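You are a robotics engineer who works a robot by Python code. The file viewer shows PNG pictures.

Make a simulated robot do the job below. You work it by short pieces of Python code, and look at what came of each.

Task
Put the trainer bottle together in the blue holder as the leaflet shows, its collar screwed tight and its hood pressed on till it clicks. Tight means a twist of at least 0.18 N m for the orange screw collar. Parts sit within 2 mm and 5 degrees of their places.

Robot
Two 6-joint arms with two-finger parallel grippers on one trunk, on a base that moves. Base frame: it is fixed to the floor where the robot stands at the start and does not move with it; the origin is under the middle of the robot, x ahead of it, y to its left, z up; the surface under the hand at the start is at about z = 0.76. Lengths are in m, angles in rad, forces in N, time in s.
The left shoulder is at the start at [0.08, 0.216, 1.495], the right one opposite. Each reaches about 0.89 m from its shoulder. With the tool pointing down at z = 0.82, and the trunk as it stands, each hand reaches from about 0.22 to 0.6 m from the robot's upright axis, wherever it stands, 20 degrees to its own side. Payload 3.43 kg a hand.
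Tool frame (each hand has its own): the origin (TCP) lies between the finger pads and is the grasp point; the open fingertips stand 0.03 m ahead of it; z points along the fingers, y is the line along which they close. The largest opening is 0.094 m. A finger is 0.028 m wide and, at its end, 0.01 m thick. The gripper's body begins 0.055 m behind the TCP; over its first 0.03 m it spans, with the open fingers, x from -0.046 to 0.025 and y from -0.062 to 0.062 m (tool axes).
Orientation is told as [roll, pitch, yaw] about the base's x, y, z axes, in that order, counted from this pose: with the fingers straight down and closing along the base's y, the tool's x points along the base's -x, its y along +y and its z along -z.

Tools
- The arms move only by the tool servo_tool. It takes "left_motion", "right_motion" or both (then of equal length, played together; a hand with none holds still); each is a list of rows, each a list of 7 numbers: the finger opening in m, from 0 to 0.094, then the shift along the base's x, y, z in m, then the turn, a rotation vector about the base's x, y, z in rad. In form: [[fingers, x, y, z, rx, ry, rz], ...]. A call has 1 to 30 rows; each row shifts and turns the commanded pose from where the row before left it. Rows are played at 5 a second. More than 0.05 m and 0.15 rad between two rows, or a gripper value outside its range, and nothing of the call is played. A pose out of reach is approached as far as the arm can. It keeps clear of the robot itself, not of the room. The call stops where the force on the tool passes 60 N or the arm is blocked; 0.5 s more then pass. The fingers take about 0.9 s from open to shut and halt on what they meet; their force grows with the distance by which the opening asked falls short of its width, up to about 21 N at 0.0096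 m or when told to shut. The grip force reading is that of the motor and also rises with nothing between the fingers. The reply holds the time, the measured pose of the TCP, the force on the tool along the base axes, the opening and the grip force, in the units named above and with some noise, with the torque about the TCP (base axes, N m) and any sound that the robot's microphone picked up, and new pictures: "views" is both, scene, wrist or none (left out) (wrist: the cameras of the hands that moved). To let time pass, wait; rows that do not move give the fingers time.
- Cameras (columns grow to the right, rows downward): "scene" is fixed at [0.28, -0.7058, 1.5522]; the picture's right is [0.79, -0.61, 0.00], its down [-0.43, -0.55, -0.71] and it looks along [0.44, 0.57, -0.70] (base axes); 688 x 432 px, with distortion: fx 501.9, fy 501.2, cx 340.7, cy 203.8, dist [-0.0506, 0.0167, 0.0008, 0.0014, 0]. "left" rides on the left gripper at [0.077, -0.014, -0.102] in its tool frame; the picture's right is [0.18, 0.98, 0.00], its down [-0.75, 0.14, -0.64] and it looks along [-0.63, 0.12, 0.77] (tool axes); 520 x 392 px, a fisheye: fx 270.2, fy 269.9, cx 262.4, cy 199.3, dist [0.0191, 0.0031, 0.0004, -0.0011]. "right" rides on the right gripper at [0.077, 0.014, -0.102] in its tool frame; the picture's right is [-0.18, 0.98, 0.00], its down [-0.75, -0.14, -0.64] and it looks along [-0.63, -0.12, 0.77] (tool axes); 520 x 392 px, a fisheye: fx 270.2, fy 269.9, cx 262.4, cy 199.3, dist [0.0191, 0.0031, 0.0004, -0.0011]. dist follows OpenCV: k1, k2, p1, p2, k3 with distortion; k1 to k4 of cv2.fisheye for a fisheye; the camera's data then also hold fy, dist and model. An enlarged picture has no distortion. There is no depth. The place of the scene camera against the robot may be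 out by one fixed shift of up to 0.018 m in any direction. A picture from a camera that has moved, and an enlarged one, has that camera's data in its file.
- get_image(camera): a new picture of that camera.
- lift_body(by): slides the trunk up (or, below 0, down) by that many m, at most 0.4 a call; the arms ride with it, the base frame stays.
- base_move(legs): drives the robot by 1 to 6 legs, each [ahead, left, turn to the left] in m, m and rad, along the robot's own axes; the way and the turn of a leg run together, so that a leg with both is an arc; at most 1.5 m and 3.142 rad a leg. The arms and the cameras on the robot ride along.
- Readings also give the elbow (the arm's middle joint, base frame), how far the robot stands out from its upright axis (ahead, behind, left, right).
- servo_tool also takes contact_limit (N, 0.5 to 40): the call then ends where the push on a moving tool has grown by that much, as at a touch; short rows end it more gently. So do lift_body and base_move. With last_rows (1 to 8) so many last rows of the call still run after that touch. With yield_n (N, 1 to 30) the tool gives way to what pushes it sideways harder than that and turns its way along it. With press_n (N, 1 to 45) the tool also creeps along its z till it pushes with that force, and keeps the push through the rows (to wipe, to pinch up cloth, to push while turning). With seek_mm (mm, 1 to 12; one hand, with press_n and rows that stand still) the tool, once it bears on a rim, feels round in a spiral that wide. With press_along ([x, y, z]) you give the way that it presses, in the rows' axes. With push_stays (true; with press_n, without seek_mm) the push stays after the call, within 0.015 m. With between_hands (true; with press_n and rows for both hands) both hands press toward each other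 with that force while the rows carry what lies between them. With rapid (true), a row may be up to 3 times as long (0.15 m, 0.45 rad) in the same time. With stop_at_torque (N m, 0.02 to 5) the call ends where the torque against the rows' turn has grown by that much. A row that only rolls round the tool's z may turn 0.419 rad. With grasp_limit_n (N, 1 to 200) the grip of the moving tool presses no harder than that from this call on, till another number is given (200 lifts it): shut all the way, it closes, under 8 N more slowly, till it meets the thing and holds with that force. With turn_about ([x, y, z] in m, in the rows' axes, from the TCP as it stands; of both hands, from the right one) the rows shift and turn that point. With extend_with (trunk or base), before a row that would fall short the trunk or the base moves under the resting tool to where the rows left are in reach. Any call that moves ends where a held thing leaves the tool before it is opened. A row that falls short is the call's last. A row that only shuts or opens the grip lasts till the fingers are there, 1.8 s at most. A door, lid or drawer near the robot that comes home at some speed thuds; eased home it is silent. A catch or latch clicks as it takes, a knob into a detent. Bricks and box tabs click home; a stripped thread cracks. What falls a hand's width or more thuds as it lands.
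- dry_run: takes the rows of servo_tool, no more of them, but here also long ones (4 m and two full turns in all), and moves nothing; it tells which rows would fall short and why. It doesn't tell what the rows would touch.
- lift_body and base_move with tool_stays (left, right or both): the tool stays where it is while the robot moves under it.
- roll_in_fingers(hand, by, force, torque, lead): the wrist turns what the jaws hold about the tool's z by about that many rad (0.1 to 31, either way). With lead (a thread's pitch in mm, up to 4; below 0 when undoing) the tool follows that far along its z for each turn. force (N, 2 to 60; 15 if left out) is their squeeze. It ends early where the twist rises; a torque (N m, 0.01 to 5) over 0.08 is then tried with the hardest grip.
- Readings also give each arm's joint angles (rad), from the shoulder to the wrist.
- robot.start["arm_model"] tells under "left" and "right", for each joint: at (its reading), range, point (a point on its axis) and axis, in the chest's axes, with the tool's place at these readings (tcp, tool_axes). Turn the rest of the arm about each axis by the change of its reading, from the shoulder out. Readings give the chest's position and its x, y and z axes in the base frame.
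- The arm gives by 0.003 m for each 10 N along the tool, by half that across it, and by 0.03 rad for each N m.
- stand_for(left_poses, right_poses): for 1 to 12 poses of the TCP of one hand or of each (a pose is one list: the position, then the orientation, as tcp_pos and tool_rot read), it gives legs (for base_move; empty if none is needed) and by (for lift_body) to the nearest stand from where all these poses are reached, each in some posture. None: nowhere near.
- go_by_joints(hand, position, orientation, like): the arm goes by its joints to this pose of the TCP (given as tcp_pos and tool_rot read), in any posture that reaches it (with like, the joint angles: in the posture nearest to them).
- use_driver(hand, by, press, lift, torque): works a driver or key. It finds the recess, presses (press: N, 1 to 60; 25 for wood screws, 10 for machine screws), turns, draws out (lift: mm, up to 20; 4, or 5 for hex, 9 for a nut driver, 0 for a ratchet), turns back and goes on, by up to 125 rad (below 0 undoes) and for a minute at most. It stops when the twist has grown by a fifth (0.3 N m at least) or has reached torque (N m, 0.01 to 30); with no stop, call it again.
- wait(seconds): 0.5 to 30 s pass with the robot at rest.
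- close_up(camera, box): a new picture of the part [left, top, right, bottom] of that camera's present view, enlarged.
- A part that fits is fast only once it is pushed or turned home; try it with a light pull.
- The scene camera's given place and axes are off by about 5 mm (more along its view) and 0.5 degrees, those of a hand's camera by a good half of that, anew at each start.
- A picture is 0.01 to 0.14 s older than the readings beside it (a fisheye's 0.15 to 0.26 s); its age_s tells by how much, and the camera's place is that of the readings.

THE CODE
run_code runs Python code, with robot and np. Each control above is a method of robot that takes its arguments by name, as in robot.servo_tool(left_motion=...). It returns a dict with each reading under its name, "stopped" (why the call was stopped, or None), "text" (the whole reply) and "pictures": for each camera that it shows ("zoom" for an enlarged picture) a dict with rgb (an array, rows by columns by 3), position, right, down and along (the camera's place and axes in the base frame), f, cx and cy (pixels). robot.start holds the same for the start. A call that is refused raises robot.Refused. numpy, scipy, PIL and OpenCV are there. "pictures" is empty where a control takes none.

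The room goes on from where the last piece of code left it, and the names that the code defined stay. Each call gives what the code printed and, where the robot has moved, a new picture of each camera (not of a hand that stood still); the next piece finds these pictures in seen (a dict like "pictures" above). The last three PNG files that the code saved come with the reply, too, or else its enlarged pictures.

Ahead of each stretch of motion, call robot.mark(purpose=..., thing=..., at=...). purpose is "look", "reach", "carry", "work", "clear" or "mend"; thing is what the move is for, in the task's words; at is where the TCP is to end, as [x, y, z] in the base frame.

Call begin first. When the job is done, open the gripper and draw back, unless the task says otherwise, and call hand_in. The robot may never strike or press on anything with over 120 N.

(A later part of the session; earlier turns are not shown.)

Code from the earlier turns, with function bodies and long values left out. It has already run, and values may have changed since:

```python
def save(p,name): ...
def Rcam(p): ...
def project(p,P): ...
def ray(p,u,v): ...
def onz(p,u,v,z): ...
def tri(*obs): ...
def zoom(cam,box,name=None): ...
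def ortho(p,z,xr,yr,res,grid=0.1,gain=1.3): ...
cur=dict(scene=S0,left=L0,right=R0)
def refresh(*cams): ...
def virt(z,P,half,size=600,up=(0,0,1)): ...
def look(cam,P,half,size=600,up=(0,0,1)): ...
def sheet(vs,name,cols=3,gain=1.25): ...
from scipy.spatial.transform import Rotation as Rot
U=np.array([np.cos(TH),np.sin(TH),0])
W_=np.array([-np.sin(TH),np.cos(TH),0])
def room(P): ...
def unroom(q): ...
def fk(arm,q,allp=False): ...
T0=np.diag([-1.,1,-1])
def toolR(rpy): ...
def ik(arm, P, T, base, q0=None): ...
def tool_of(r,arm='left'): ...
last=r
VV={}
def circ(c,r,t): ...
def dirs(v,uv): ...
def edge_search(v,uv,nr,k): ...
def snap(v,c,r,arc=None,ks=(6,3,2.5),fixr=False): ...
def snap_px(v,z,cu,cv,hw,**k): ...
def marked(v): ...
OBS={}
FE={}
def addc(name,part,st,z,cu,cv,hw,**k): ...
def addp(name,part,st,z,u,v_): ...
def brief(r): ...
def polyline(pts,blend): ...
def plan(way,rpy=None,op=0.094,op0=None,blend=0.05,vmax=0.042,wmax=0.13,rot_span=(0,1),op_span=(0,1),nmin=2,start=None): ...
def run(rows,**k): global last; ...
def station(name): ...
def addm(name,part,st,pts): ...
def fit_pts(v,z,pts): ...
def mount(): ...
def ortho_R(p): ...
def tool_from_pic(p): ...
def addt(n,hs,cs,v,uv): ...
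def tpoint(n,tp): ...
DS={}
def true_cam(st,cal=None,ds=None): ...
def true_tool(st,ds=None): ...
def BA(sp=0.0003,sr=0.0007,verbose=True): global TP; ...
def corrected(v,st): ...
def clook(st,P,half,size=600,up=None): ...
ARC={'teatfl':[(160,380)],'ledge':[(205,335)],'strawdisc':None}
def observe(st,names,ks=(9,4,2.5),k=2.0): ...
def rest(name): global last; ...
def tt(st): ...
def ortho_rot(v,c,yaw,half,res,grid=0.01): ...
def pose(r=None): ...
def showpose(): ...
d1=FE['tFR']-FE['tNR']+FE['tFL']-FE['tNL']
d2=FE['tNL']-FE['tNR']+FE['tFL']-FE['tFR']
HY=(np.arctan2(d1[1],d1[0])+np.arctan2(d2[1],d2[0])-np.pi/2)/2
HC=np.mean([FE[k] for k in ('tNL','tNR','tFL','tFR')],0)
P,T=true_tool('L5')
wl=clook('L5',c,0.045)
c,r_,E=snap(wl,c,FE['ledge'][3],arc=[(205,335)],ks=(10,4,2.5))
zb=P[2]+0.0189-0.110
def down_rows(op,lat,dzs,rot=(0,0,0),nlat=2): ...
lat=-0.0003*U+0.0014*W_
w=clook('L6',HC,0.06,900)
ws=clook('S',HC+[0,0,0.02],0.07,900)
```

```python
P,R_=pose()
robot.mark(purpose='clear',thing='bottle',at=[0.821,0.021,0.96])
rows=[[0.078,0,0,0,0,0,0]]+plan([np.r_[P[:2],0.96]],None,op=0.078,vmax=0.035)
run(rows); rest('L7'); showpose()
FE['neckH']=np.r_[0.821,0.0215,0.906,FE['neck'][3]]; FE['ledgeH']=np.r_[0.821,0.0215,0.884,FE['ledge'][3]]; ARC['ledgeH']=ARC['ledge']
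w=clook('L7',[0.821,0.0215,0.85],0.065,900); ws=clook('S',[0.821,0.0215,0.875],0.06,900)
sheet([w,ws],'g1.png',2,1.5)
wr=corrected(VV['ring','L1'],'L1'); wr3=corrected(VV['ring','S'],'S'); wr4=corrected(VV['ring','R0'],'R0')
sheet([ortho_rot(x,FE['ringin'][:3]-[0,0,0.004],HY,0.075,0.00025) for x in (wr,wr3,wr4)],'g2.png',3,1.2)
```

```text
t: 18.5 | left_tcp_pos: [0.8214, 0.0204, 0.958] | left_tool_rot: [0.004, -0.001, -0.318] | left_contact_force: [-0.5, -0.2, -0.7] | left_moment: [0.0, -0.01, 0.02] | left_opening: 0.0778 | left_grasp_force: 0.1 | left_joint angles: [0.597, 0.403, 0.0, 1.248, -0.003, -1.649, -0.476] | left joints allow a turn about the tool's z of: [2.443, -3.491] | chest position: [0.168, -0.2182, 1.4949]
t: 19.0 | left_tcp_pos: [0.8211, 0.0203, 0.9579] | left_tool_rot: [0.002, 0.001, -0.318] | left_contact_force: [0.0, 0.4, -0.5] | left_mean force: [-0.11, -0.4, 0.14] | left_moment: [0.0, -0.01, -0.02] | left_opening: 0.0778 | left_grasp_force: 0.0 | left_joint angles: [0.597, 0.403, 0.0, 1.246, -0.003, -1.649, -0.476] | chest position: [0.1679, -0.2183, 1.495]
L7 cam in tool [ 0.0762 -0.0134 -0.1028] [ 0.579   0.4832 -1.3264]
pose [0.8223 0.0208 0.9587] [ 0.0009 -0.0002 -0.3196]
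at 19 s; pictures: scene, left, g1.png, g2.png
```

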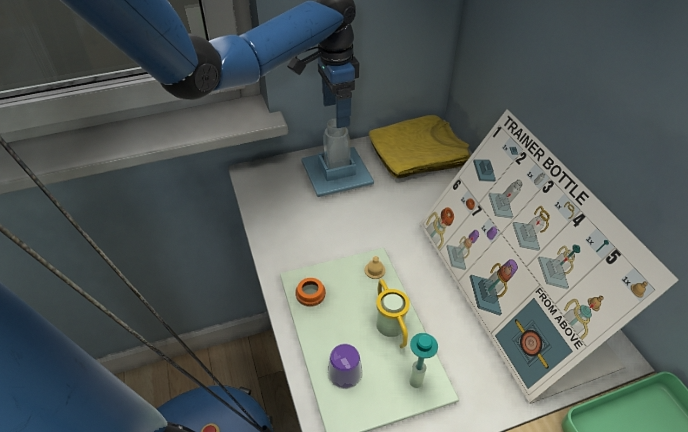

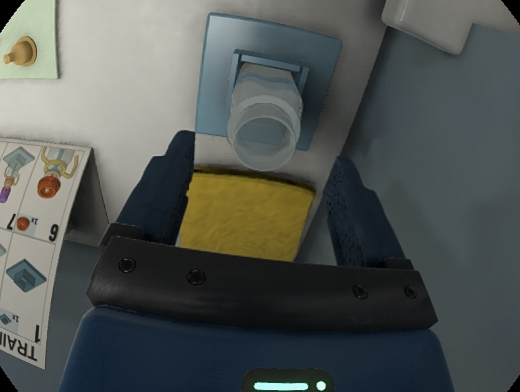

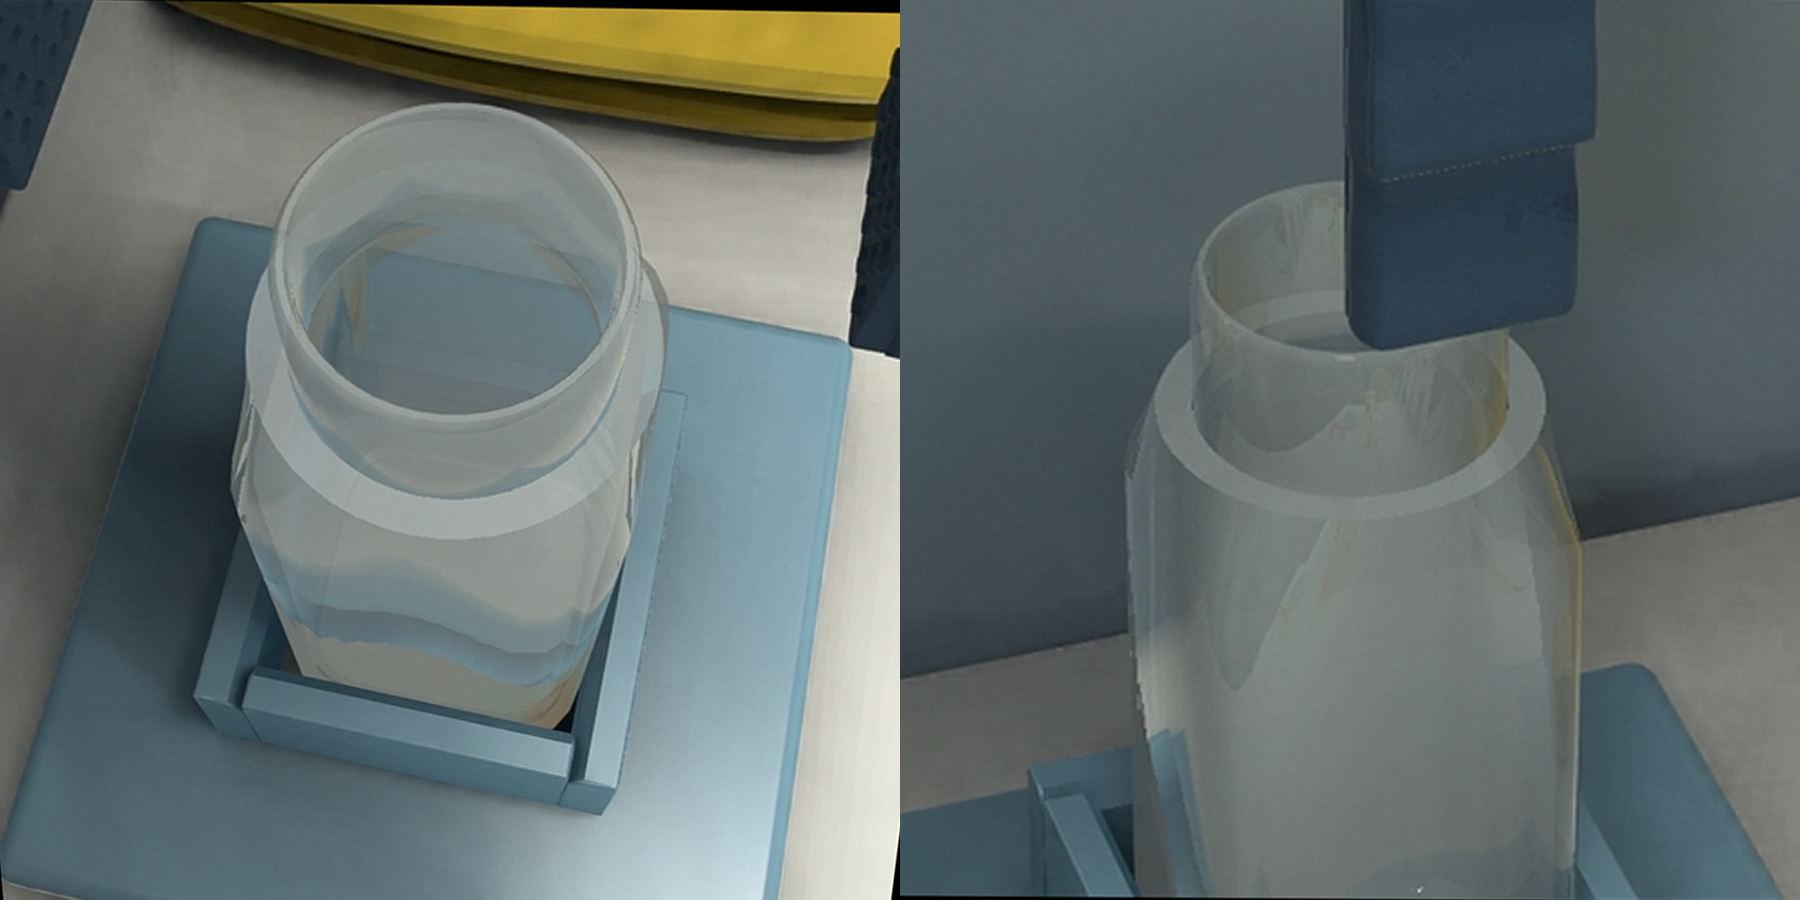

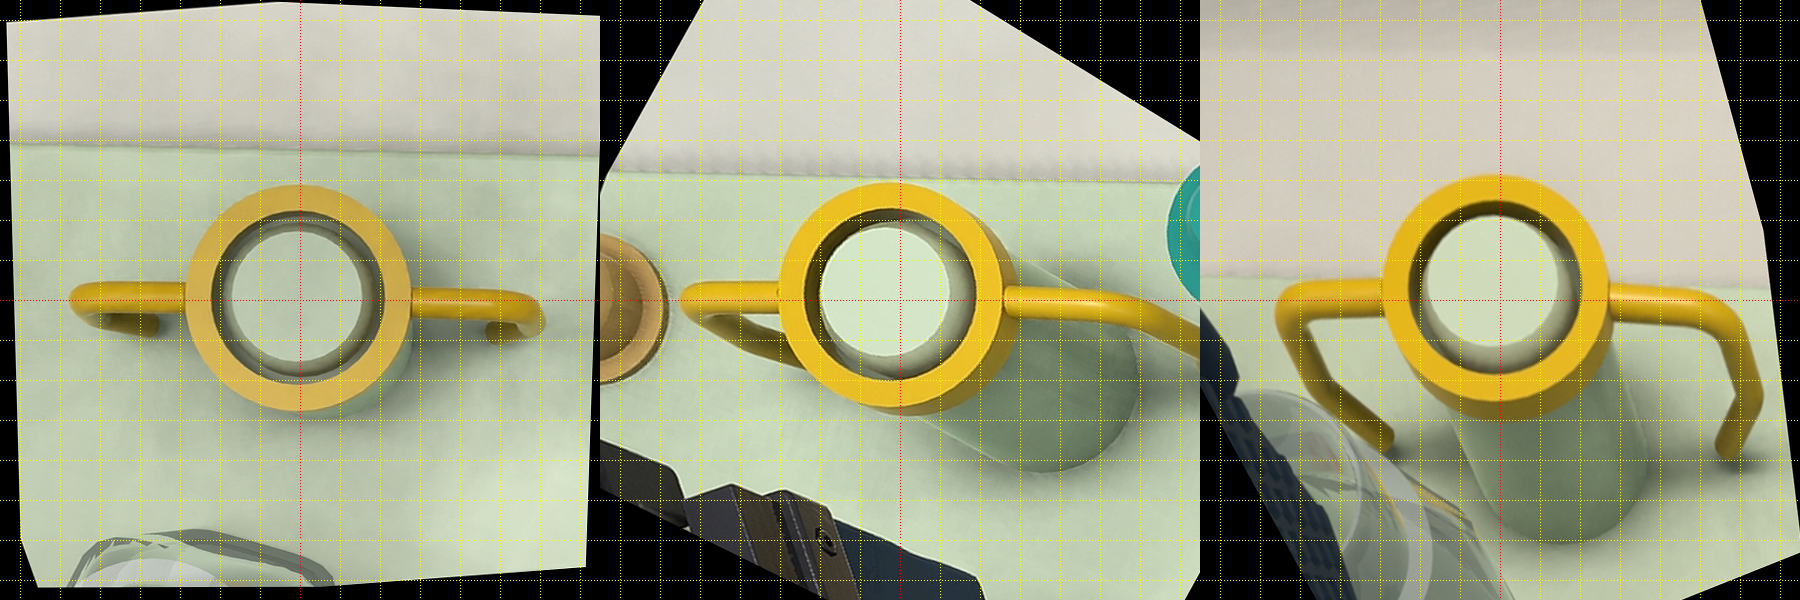

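```python
VV['holder','L7']=w['nom']
for n,p in dict(tNL=(194,694),tNR=(616,788),bNR=(602,815),bNL=(220,733),tFR=(687,394)).items():
    print(n,project(w,FE[n]),p); addp(n,'holder','L7',0.8,*p)
c,r_,E=snap(w,FE['ledgeH'][:3],FE['ledgeH'][3],arc=[(200,340)],ks=(10,4,2.5)); OBS['ledgeH','L7']=('c',dirs(w['nom'],E)); print(c,r_,len(E))
c,r_,E=snap(ws,FE['ledgeH'][:3],FE['ledgeH'][3],arc=[(150,390)],ks=(8,4,2.5)); OBS['ledgeH','S']=('c',dirs(ws['nom'],E)); print(c,r_,len(E))
c,r_=fit_pts(w,0.906,[(276,270),(636,270),(455,103),(452,423)]); c,r_,E=snap(w,c,r_,ks=(3,2.5)); print('neck',c,r_,len(E))
BA(0.0004,0.001,False); print(tt('L7'),DS['L7']*1000,FE['ledgeH'],FE['ringin'])
sheet([marked(w),marked(ws)],'g1.png',2,1.3)
RY=HY+np.radians(70-1.3)
RC=FE['ringin'][:3]
robot.mark(purpose='reach',thing='handle ring',at=[float(RC[0]),float(RC[1]),0.857])
P,R_=pose()
rows=plan([np.r_[RC[:2],0.965],np.r_[RC[:2],0.89]],[0,0,RY],op=0.078,blend=0.06,rot_span=(0.03,0.92))
d=robot.dry_run(left_motion=rows)['text']; print(len(rows),d)
```

```text
tNL [194.657  707.1281] (194, 694)
tNR [616.668  797.6425] (616, 788)
bNR [601.8502 823.4374] (602, 815)
bNL [219.4492 740.715 ] (220, 733)
tFR [684.6267 405.2672] (687, 394)
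[0.8223 0.0208 0.884 ] 0.02591387564534956 66
[0.8201 0.0202 0.884 ] 0.025898414381605932 125
neck [0.8223 0.0208 0.906 ] 0.01995564659526488 175
cost 72.95806674987264
scene [ 0.614   7.8056 -4.2132  1.0752 -7.281  -1.0325] +- [0.9 0.9 1.  0.9 1.  1. ]
left [-0.8742 -4.5847 -0.497   0.0518  0.3054 -1.9926] +- [0.1 0.4 0.5 1.2 0.8 0.7]
right [ 3.2662 -1.1518  0.519   2.7564  2.8244  1.8153] +- [0.6 0.7 0.7 1.8 1.4 1.2]
{('tFL', 'R0'): 0.38, ('p-1', 'L0', 'S'): 0.54, ('t-+', 'L1', 'S'): 0.33}
(array([0.8213, 0.0209, 0.9583]), array([ 0.0007,  0.0006, -0.3194])) [-0.9327  0.1346 -0.3612  0.1064  0.8581  0.2229] [0.8213 0.021  0.8834 0.0259] [ 0.642  -0.3746  0.8355  0.0215]
14 every row is in reach
at 19 s; pictures: scene, g1.png
```

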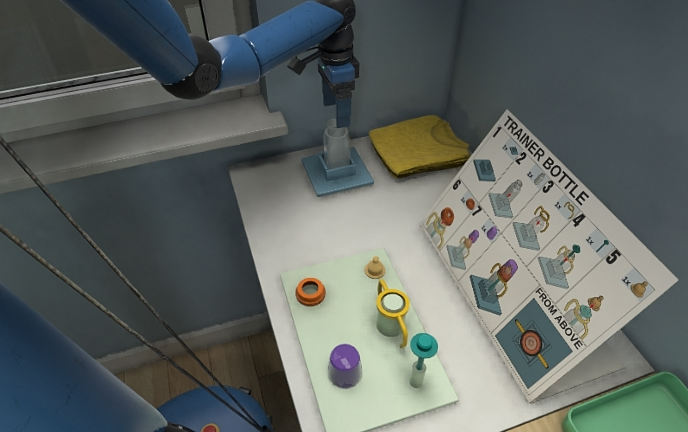

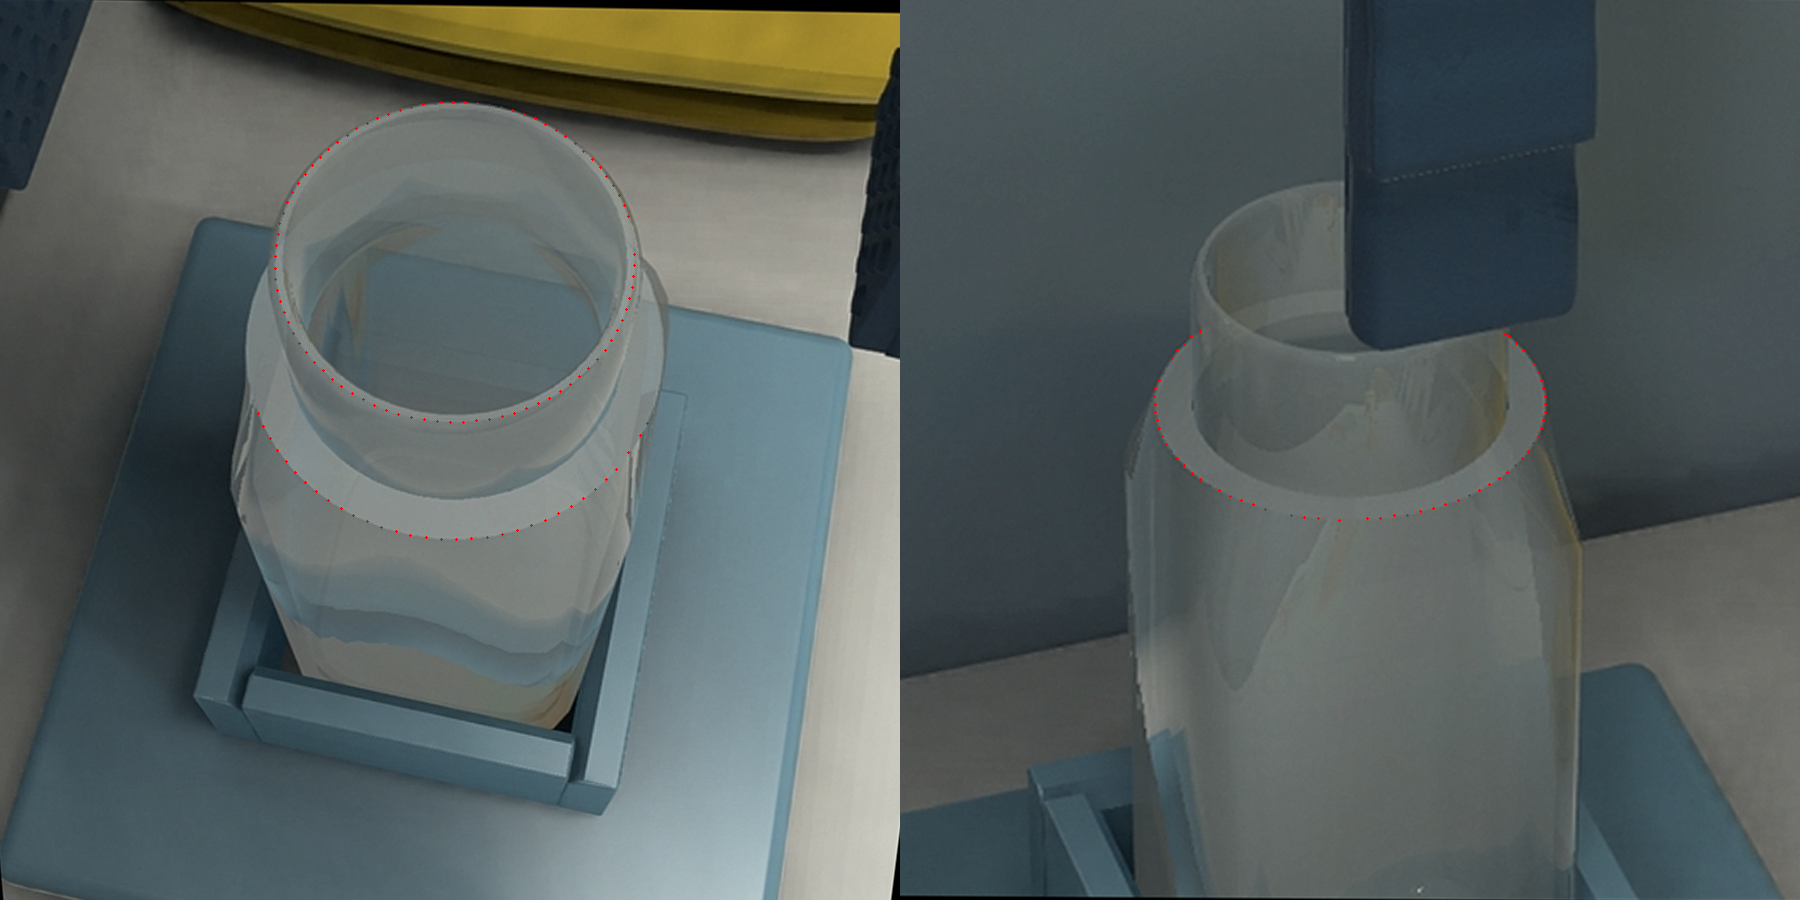

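```python
run(rows); rest('L8'); showpose()
ims=observe('L8',['post','ringin','teattop','collarin'],ks=(14,4,2.5),k=2.5)
sheet(ims,'g1.png',2,1)
```

```text
t: 22.2 | left_tcp_pos: [0.6424, -0.3753, 0.8897] | left_tool_rot: [0.003, 0.004, 0.869] | left_contact_force: [0.1, -0.6, -0.8] | left_moment: [0.03, 0.0, 0.01] | left_opening: 0.0778 | left_grasp_force: 0.1 | left_joint angles: [-0.358, 0.262, 0.0, 1.237, 0.003, -1.501, 1.665] | left joints allow a turn about the tool's z of: [4.538, -1.222] | chest position: [0.1679, -0.2183, 1.495]
t: 22.7 | left_tcp_pos: [0.6426, -0.3753, 0.8894] | left_tool_rot: [0.001, 0.004, 0.869] | left_contact_force: [0.5, 0.0, 0.1] | left_mean force: [-0.28, 0.2, 0.01] | left_moment: [-0.01, 0.02, 0.0] | left_opening: 0.0778 | left_grasp_force: 0.0 | left_joint angles: [-0.356, 0.262, 0.0, 1.236, 0.003, -1.499, 1.665] | chest position: [0.1681, -0.2182, 1.4949]
L8 cam in tool [ 0.0774 -0.0143 -0.101 ] [ 0.5811  0.481  -1.3268]
pose [ 0.6423 -0.3754  0.8885] [0.0026 0.0032 0.8681]
post L8 [ 0.33 -1.42  0.  ] -0.11 148
ringin L8 [ 0.35 -1.42  0.  ] -0.09 180
teattop L8 [ 0.35 -1.75  0.  ] -0.02 168
collarin L8 [ 0.74 -1.17  0.  ] -0.0 149
at 23 s; pictures: scene, left, g1.png
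```

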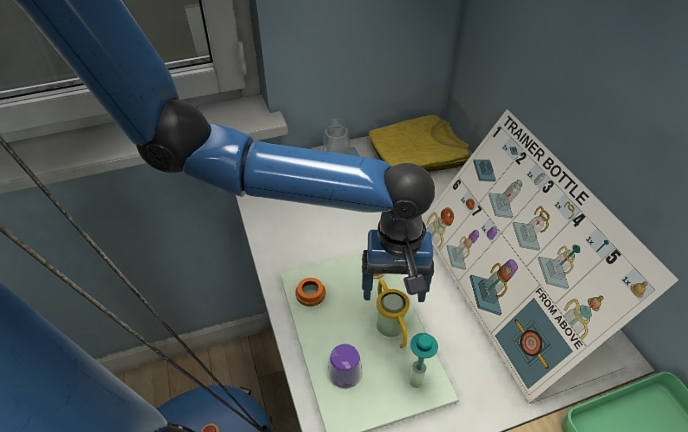

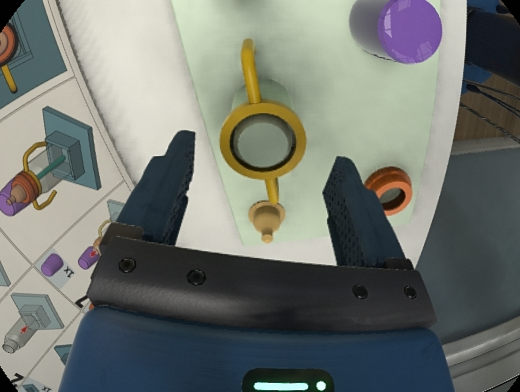

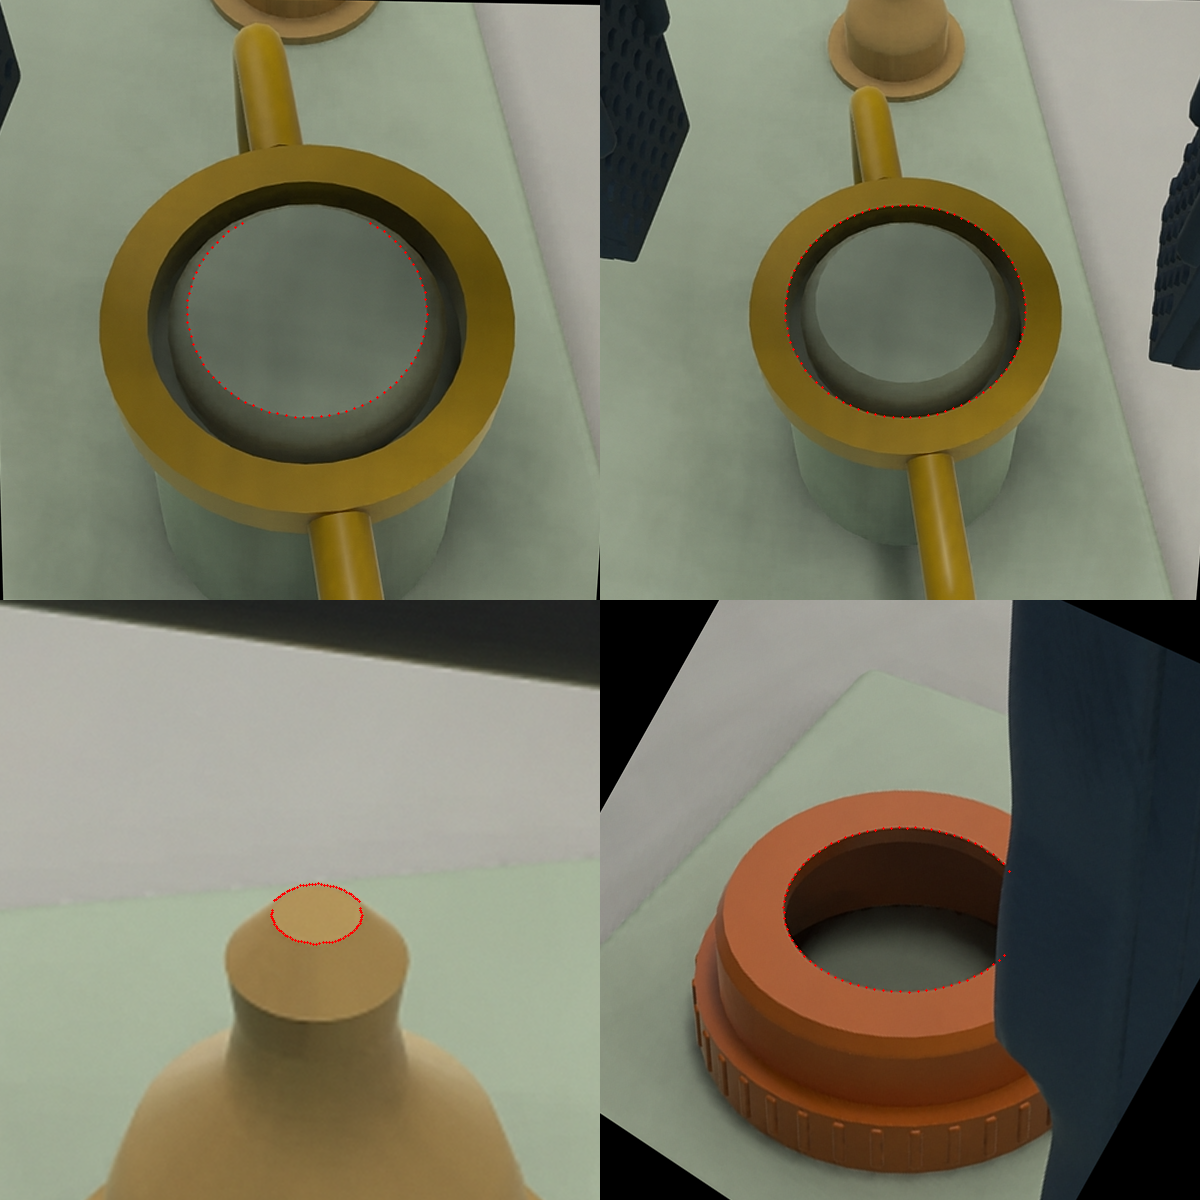

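```python
BA(0.0005,0.001,False); print(tt('L8'),DS['L8']*1000,FE['ringin'],FE['ledgeH'])
P,T=true_tool('L8'); RC=FE['ringin'][:3]; print('ring in tool',T.T@(RC-P))
w=clook('L8',RC,0.04,900)
c,r_,E=snap(w,RC,0.028,ks=(8,3)); print('outer',c,r_); RO=r_
# thickness from the scene view: lower rim
wr3=corrected(VV['ring','L0'],'L0'); o,d=ray(wr3,303,353); dd=np.linalg.norm(RC[:2]-o[:2])-RO; print('bottom z',o[2]+d[2]*dd/np.linalg.norm(d[:2]))
def tstart(st):
    P,T=true_tool(st); return P,Rot.from_matrix(T@T0)
G=np.r_[RC[:2],RC[2]-0.009+0.030]
rows=plan([G],[0,0,RY],op=0.068,op0=0.078,vmax=0.015,start=tstart('L8'))
run(rows); run([[0,0,0,0,0,0,0]]); station('L9'); showpose()
ims=observe('L9',['post','teattop'],ks=(14,4,2.5),k=3.5)
w=clook('L9',RC,0.04,600); c,r_,E=snap(w,RC,FE['ringin'][3],ks=(12,4,2.5)); print('ring',c,r_,len(E))
P,T=true_tool('L9'); print(T.T@(c-P))
sheet(ims+[marked(w),clook('S',RC,0.05,600)],'g1.png',2,1.2)
```

```text
cost 74.26764186582808
scene [ 1.455   7.7179 -5.0097  0.6609 -7.8508 -0.1976] +- [0.9 0.8 1.1 0.8 0.9 0.8]
left [-0.8816 -4.4423 -0.3815  1.0358  0.3672 -2.0239] +- [0.1 0.4 0.5 1.  0.8 0.7]
right [ 2.8299 -0.8534  0.5568  4.0299  2.7859  2.1155] +- [0.7 0.8 0.8 1.7 1.4 1.2]
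{('tFL', 'R0'): 0.38, ('p-1', 'L0', 'S'): 0.56}
(array([ 0.6418, -0.3748,  0.8888]), array([0.0021, 0.003 , 0.8695])) [-0.4244  0.5714  0.3464 -0.1466 -0.4859  1.4317] [ 0.6421 -0.3749  0.8349  0.0215] [0.8217 0.021  0.8829 0.026 ]
ring in tool [-0.0003 -0.0005  0.0539]
outer [ 0.6421 -0.3749  0.8349] 0.02795707627689429
bottom z 0.8269976412408166
t: 24.0 | left_tcp_pos: [0.6411, -0.3752, 0.8566] | left_tool_rot: [-0.002, -0.002, 0.875] | left_contact_force: [0.2, 0.1, -0.6] | left_moment: [-0.04, 0.03, 0.0] | left_opening: 0.0676 | left_grasp_force: 0.0 | left_joint angles: [-0.36, 0.288, 0.0, 1.094, -0.003, -1.381, 1.676] | left joints allow a turn about the tool's z of: [4.538, -1.222] | chest position: [0.168, -0.2183, 1.4949]
t: 25.0 | left_tcp_pos: [0.6411, -0.3754, 0.8567] | left_tool_rot: [-0.002, -0.004, 0.875] | left_contact_force: [-0.5, -0.5, 0.3] | left_mean force: [-0.07, -0.28, 0.31] | left_moment: [0.01, -0.02, 0.01] | left_opening: 0.0545 | left_grasp_force: 20.7 | left_joint angles: [-0.36, 0.29, 0.0, 1.093, -0.003, -1.381, 1.677] | left joints allow a turn about the tool's z of: [4.538, -1.222] | chest position: [0.1677, -0.2183, 1.495]
L9 cam in tool [ 0.0769 -0.0148 -0.1019] [ 0.5796  0.4796 -1.3259]
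pose [ 0.6413 -0.3756  0.8565] [-0.001  -0.0031  0.8752]
post L9 [-0.54 -0.11  0.  ] -0.0 169
teattop L9 [0. 0. 0.] 0.0 0
ring [ 0.6417 -0.3751  0.8349] 0.021554393084118283 179
[-0.0006  0.      0.0216]
at 25 s; pictures: scene, left, g1.png
```

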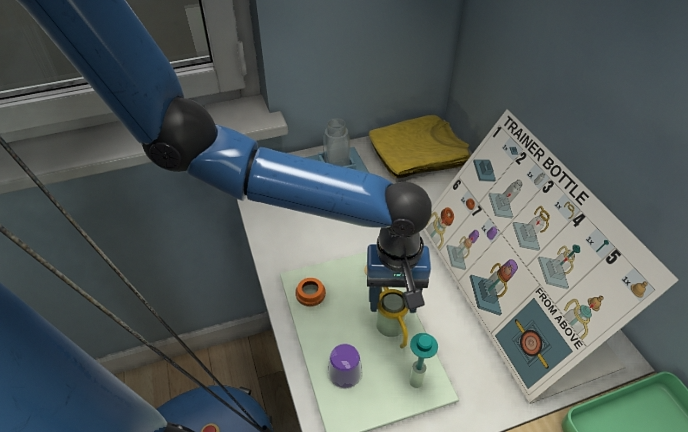

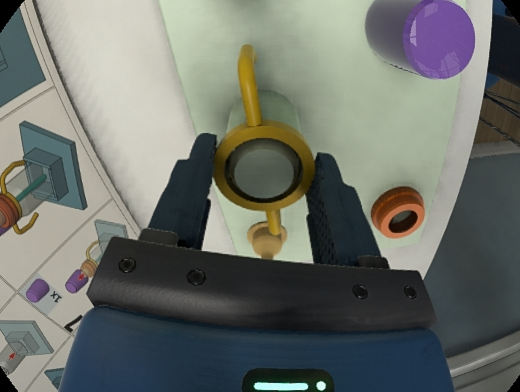

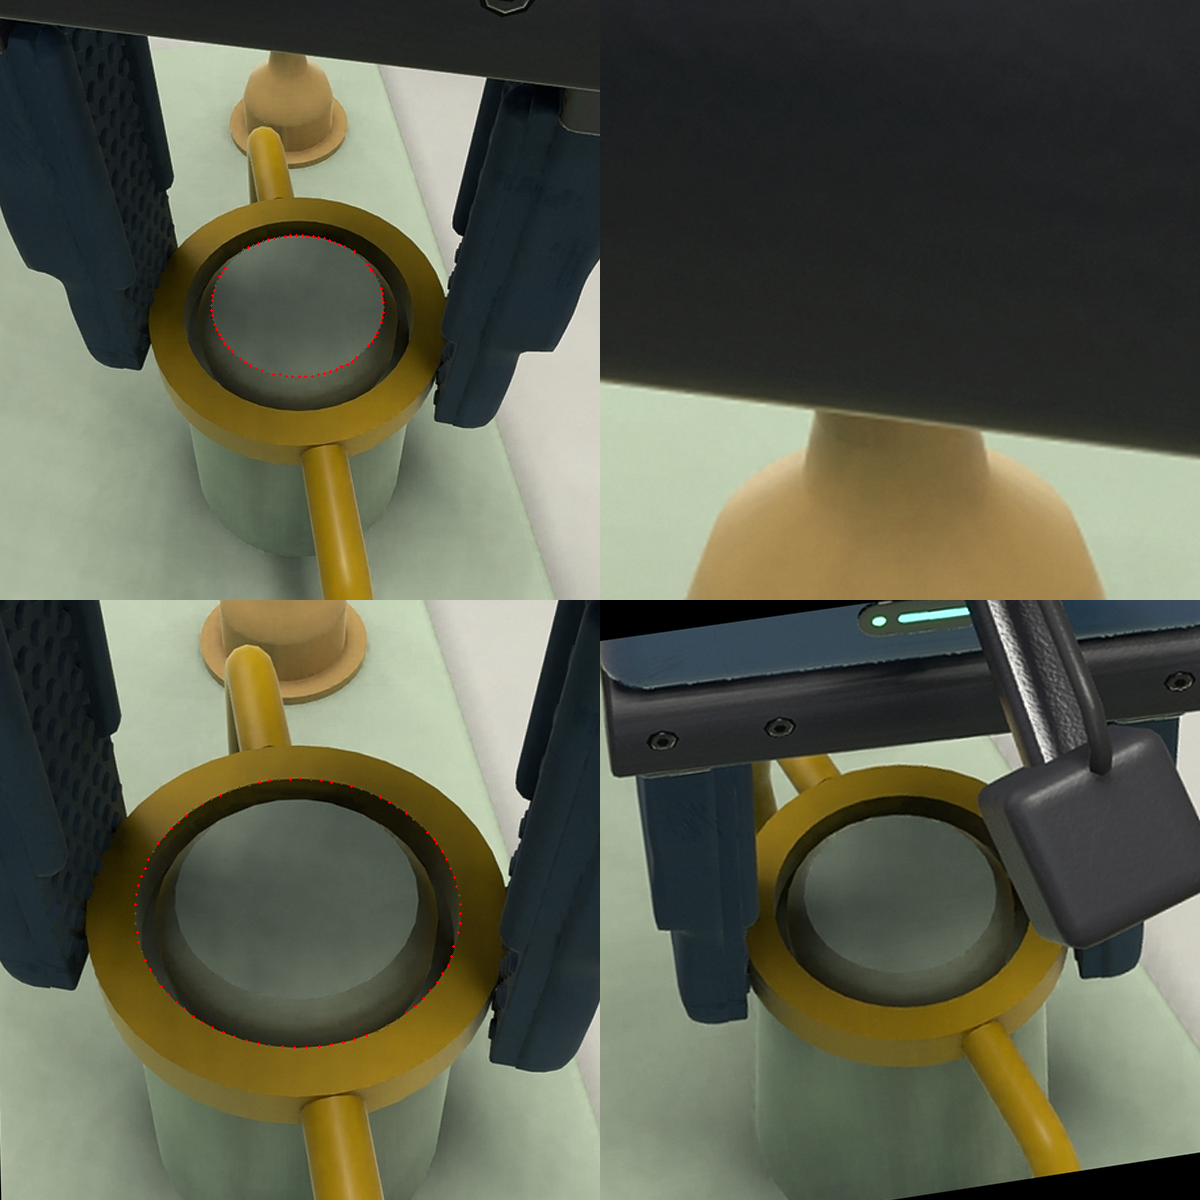

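```python
OBS.pop(('teattop','L9')); OBS.pop(('post','L9'))
NC=FE['ledgeH'][:3].copy(); RY2=HY+np.radians(70)
ring_t=np.array([-0.0006,0,0.0216]); tgt=NC-toolR([0,0,RY2])@ring_t
P,R_=pose()
robot.mark(purpose='carry',thing='handle ring',at=[float(tgt[0]),float(tgt[1]),0.913])
rows=plan([np.r_[P[:2],1.022],np.r_[tgt[:2],1.022],np.r_[tgt[:2],0.941]],[0,0,RY2],op=0,blend=[0.09,0.03],rot_span=(0.2,0.8))
d=robot.dry_run(left_motion=rows)['text']; print(len(rows),d)
if 'every row' in d:
    run(rows); rest('L10'); showpose()
    w=clook('L10',NC+[0,0,0.02],0.042,900); ws=clook('S',NC+[0,0,0.01],0.06,900)
    sheet([w,ws],'g1.png',2,1.5)
```

```text
18 every row is in reach
t: 29.1 | left_tcp_pos: [0.8217, 0.0208, 0.9404] | left_tool_rot: [-0.005, -0.001, 0.892] | left_contact_force: [0.5, 0.2, 0.9] | left_moment: [0.0, 0.0, -0.03] | left_opening: 0.0541 | left_grasp_force: 21.4 | left_joint angles: [0.599, 0.405, 0.0, 1.189, 0.003, -1.59, 0.733] | left joints allow a turn about the tool's z of: [3.665, -2.269] | chest position: [0.168, -0.218, 1.495]
t: 29.6 | left_tcp_pos: [0.8222, 0.0206, 0.9399] | left_tool_rot: [-0.005, -0.001, 0.892] | left_contact_force: [-0.1, 0.2, 0.4] | left_mean force: [0.17, 0.33, -0.19] | left_moment: [0.05, 0.04, 0.05] | left_opening: 0.0541 | left_grasp_force: 20.6 | left_joint angles: [0.599, 0.407, 0.0, 1.185, 0.003, -1.588, 0.733] | chest position: [0.1681, -0.2183, 1.4949]
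L10 cam in tool [ 0.0765 -0.0145 -0.1015] [ 0.5803  0.4809 -1.3251]
pose [0.8226 0.021  0.9395] [-0.0045 -0.0016  0.8926]
at 30 s; pictures: scene, left, g1.png
```

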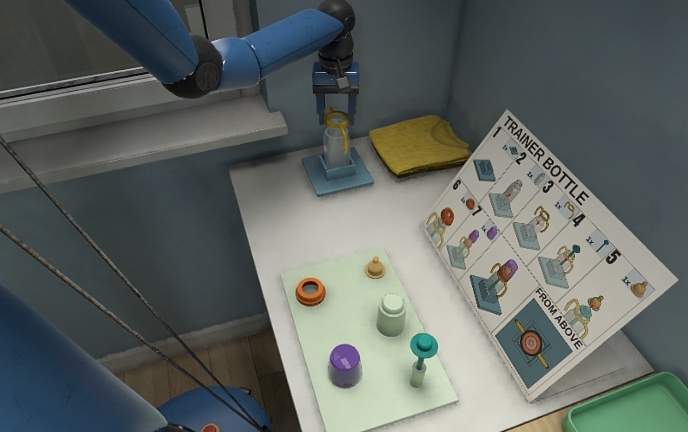

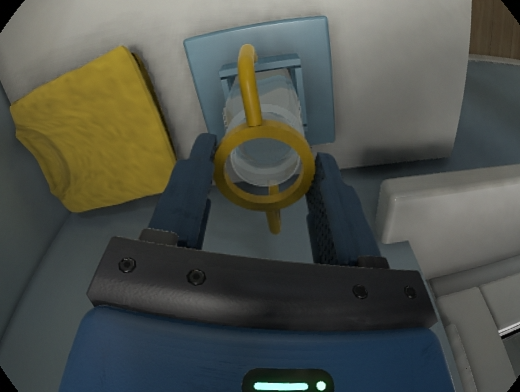

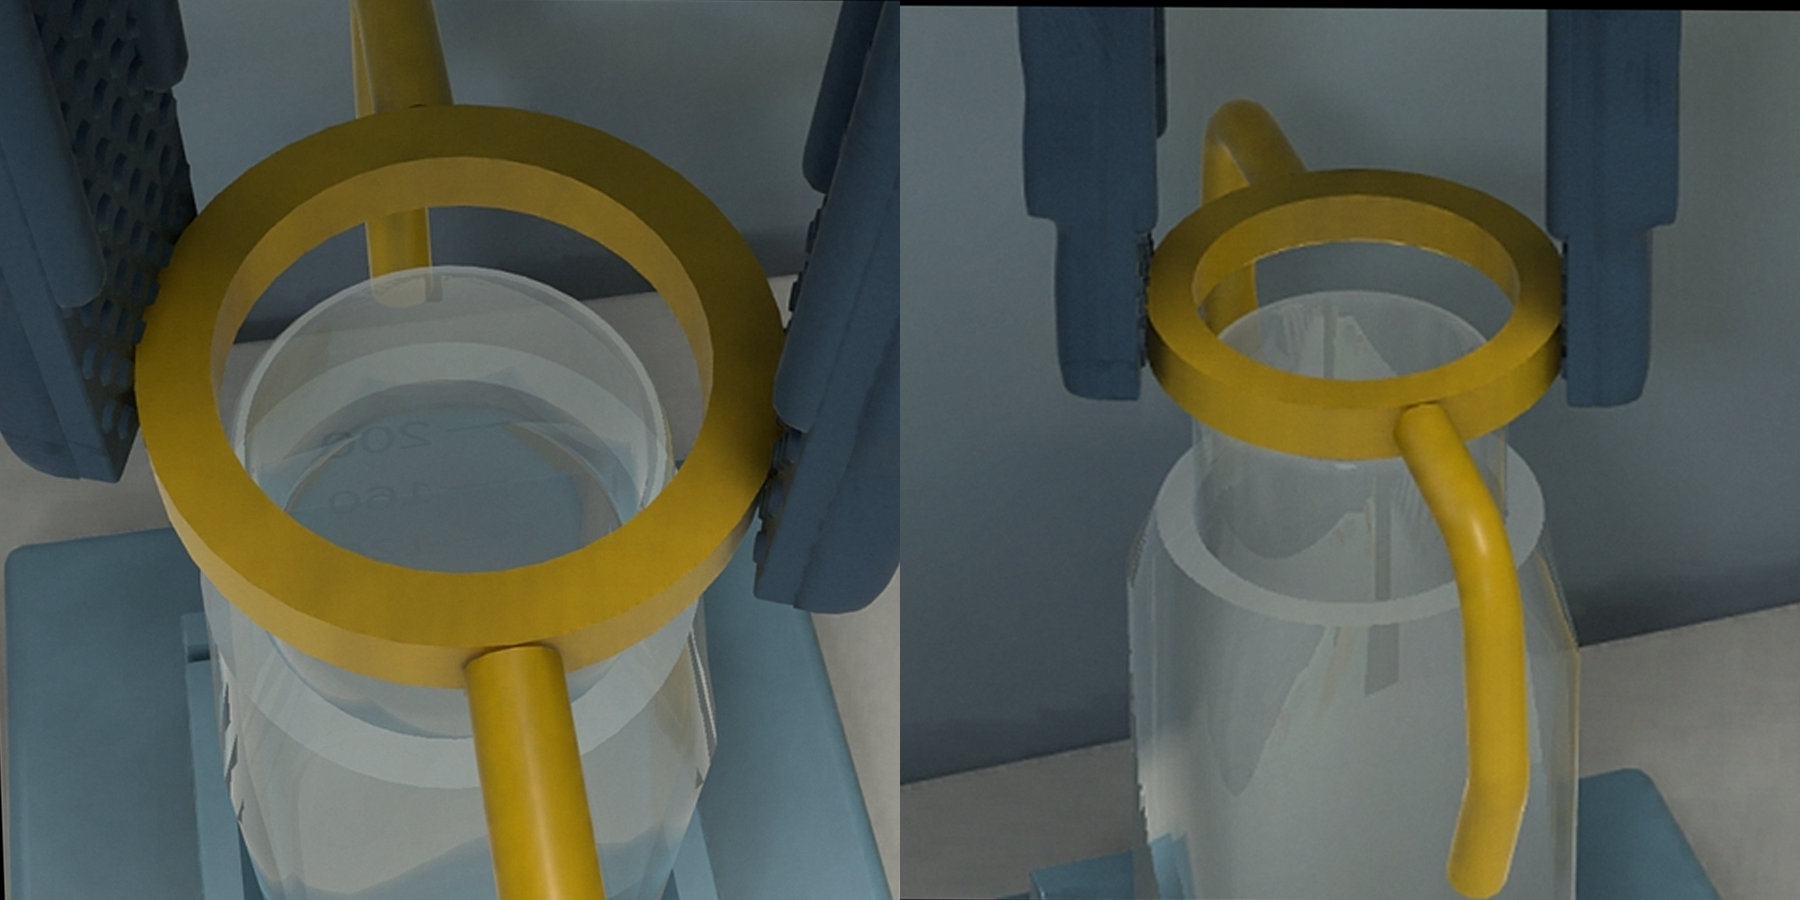

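```python
def byradius(v,c,r,r0):
    o=v['position']; return o+(c-o)*r0/r
P,T=true_tool('L10'); c0=P+T@ring_t
for v in (w,ws):
    v['marks']=[]
    c,r_,E=snap(v,c0,0.0215,ks=(12,4,2.5)); print('ring',c,round(r_,5),len(E),byradius(v,c,r_,0.0215))
    c2,r2,E=snap(v,NC,0.026,arc=[(200,265),(300,335),(60,120)] if v is w else [(150,290),(330,390)],ks=(12,4,2.5)); print('ledge',c2,round(r2,5),len(E),byradius(v,c2,r2,0.026))
    c3,r3,E=snap(v,c2+[0,0,0.022],0.0198,arc=[(30,150)],ks=(5,3),fixr=True); print('neck',c3,len(E))
    print('ring-neck (room)',room(c-c3)*1000,room(c-c2)*1000)
w2=clook('L10',NC+[0,0,-0.02],0.08,900)
sheet([marked(w),marked(ws)],'g1.png',2,1.4)
sheet([ortho_rot(w2,c0-[0,0,0.004],HY,0.07,0.0002),ortho_rot(w2,HC,HY,0.07,0.0002)],'g2.png',2,1.5)
```

```text
ring [0.8231 0.0215 0.9179] 0.02157 180 [0.8229 0.0213 0.9183]
ledge [0.8218 0.021  0.8829] 0.02584 73 [0.822  0.0215 0.882 ]
neck [0.8218 0.0211 0.9049] 54
ring-neck (room) [ 1.0553  0.8422 12.9528] [ 1.0465  0.8707 34.9528]
ring [0.8237 0.0222 0.9179] 0.02152 180 [0.8231 0.0214 0.9185]
ledge [0.8217 0.021  0.8829] 0.02597 109 [0.8223 0.0219 0.8822]
neck [0.8218 0.0212 0.9049] 44
ring-neck (room) [ 1.4906  1.5845 12.9528] [ 1.5226  1.7225 34.9528]
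at 30 s; pictures: g1.png, g2.png
```

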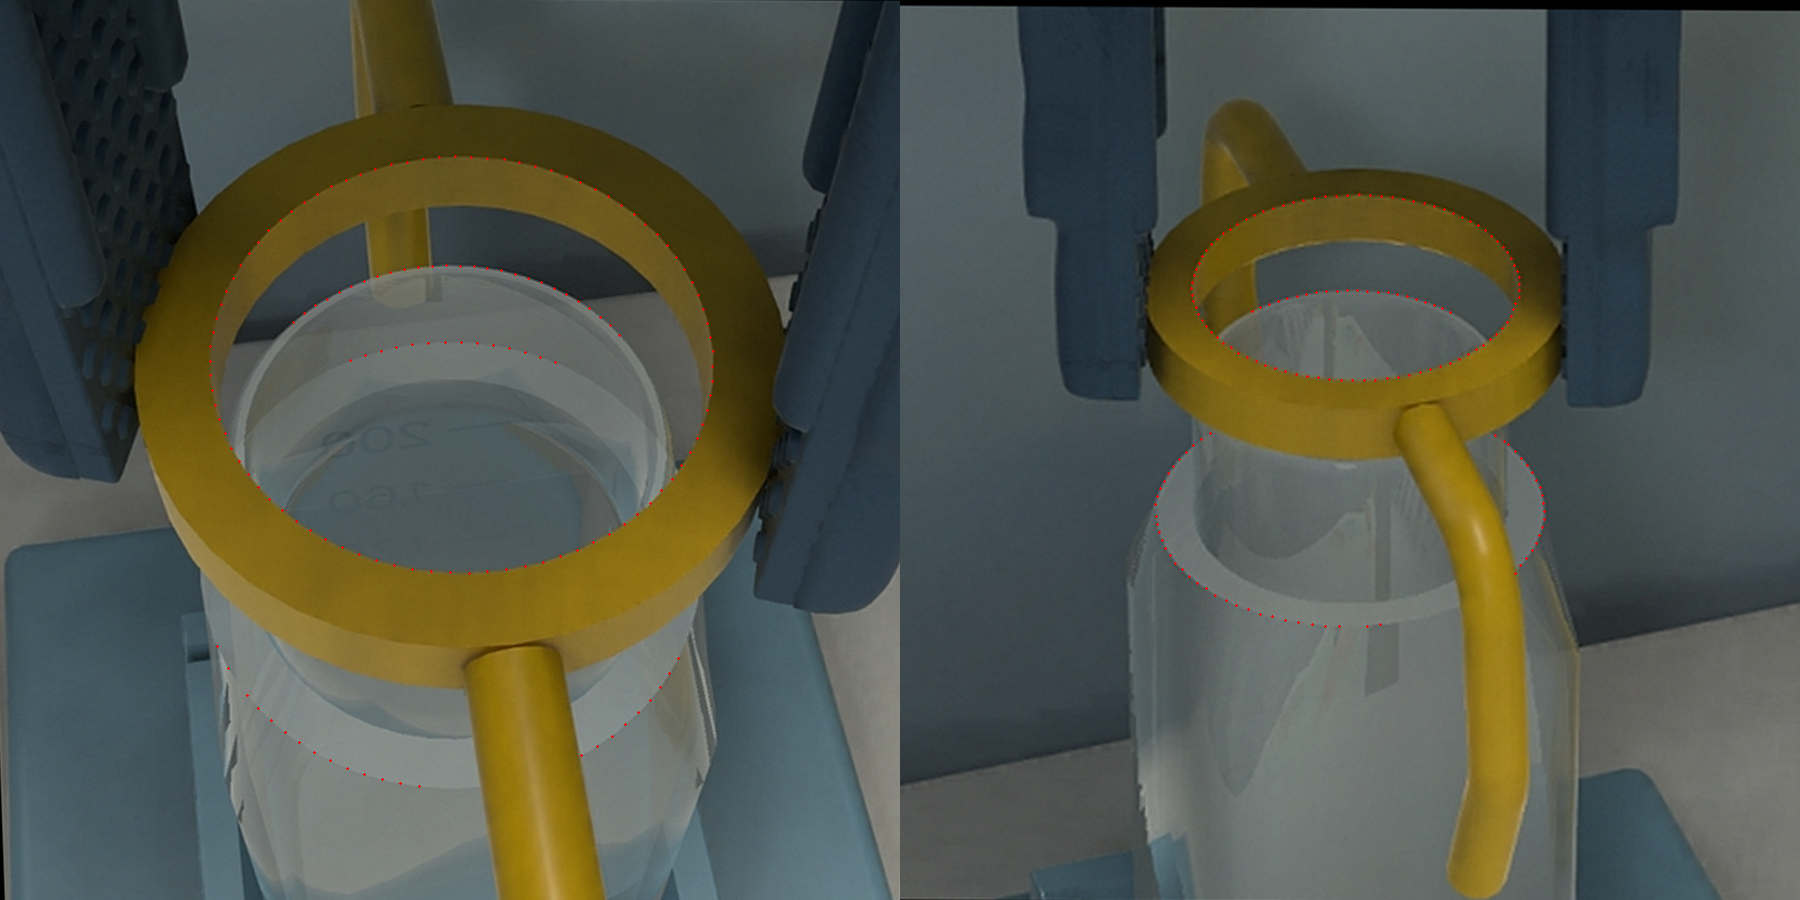

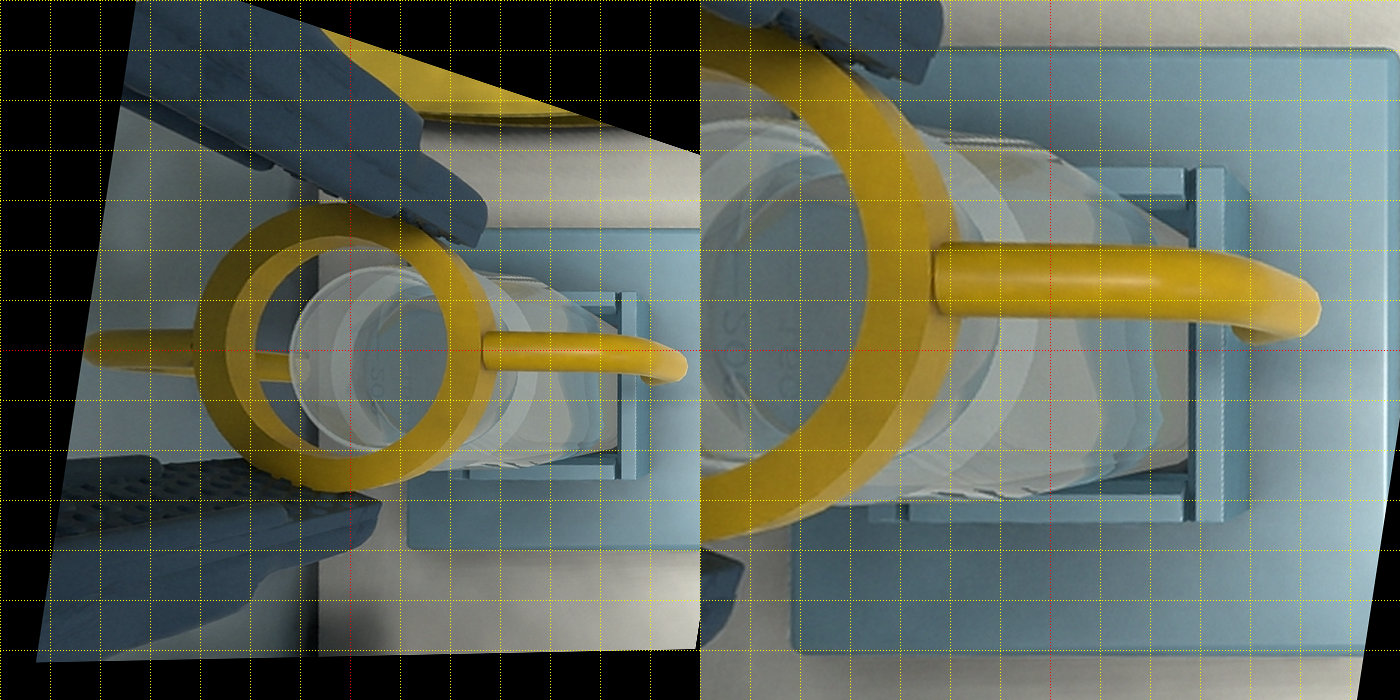

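```python
lat=-0.0011*U-0.0005*W_
run(down_rows(0,lat,[0.001,0.001,0.002,0.003,0.004,0.004,0.004,0.004,0.0025,0.0015,0.001,0.001],rot=(0.003,0,0.022)),contact_limit=4)
rest('L11'); showpose()
w=clook('L11',NC+[0,0,0.01],0.042,900); ws=clook('S',NC+[0,0,0.0],0.06,900)
for v in (w,ws):
    c,r_,E=snap(v,NC+[0,0,0.008],0.028,arc=[(190,350)],ks=(12,4,2.5)); print('ring',c,round(r_,5),len(E),byradius(v,c,r_,0.028))
sheet([marked(w),marked(ws)],'g1.png',2,1.5)
```

```text
t: 32.2 | left_tcp_pos: [0.8195, 0.0206, 0.9124] | left_tool_rot: [-0.002, 0.001, 0.918] | left_contact_force: [-0.7, -0.1, 1.7] | left_moment: [-0.01, 0.0, 0.05] | left_opening: 0.0541 | left_grasp_force: 20.9 | left_joint angles: [0.6, 0.415, 0.0, 1.082, 0.002, -1.496, 0.757] | left joints allow a turn about the tool's z of: [3.665, -2.094] | chest position: [0.1679, -0.2183, 1.495]
t: 32.7 | left_tcp_pos: [0.8195, 0.0206, 0.9124] | left_tool_rot: [-0.002, 0.001, 0.918] | left_contact_force: [-0.3, 0.8, 0.7] | left_mean force: [-0.37, 0.34, 0.54] | left_moment: [-0.01, 0.02, 0.02] | left_opening: 0.0541 | left_grasp_force: 20.4 | left_joint angles: [0.6, 0.415, 0.0, 1.082, 0.002, -1.496, 0.757] | chest position: [0.1679, -0.2183, 1.495]
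L11 cam in tool [ 0.0764 -0.0151 -0.1025] [ 0.5799  0.4837 -1.3247]
pose [0.8207 0.0207 0.9131] [-0.0033 -0.0013  0.9179]
ring [0.8213 0.0215 0.8909] 0.02815 76 [0.8212 0.0211 0.8915]
ring [0.8211 0.0213 0.8909] 0.02799 62 [0.8213 0.0215 0.8907]
at 33 s; pictures: scene, left, g1.png
```

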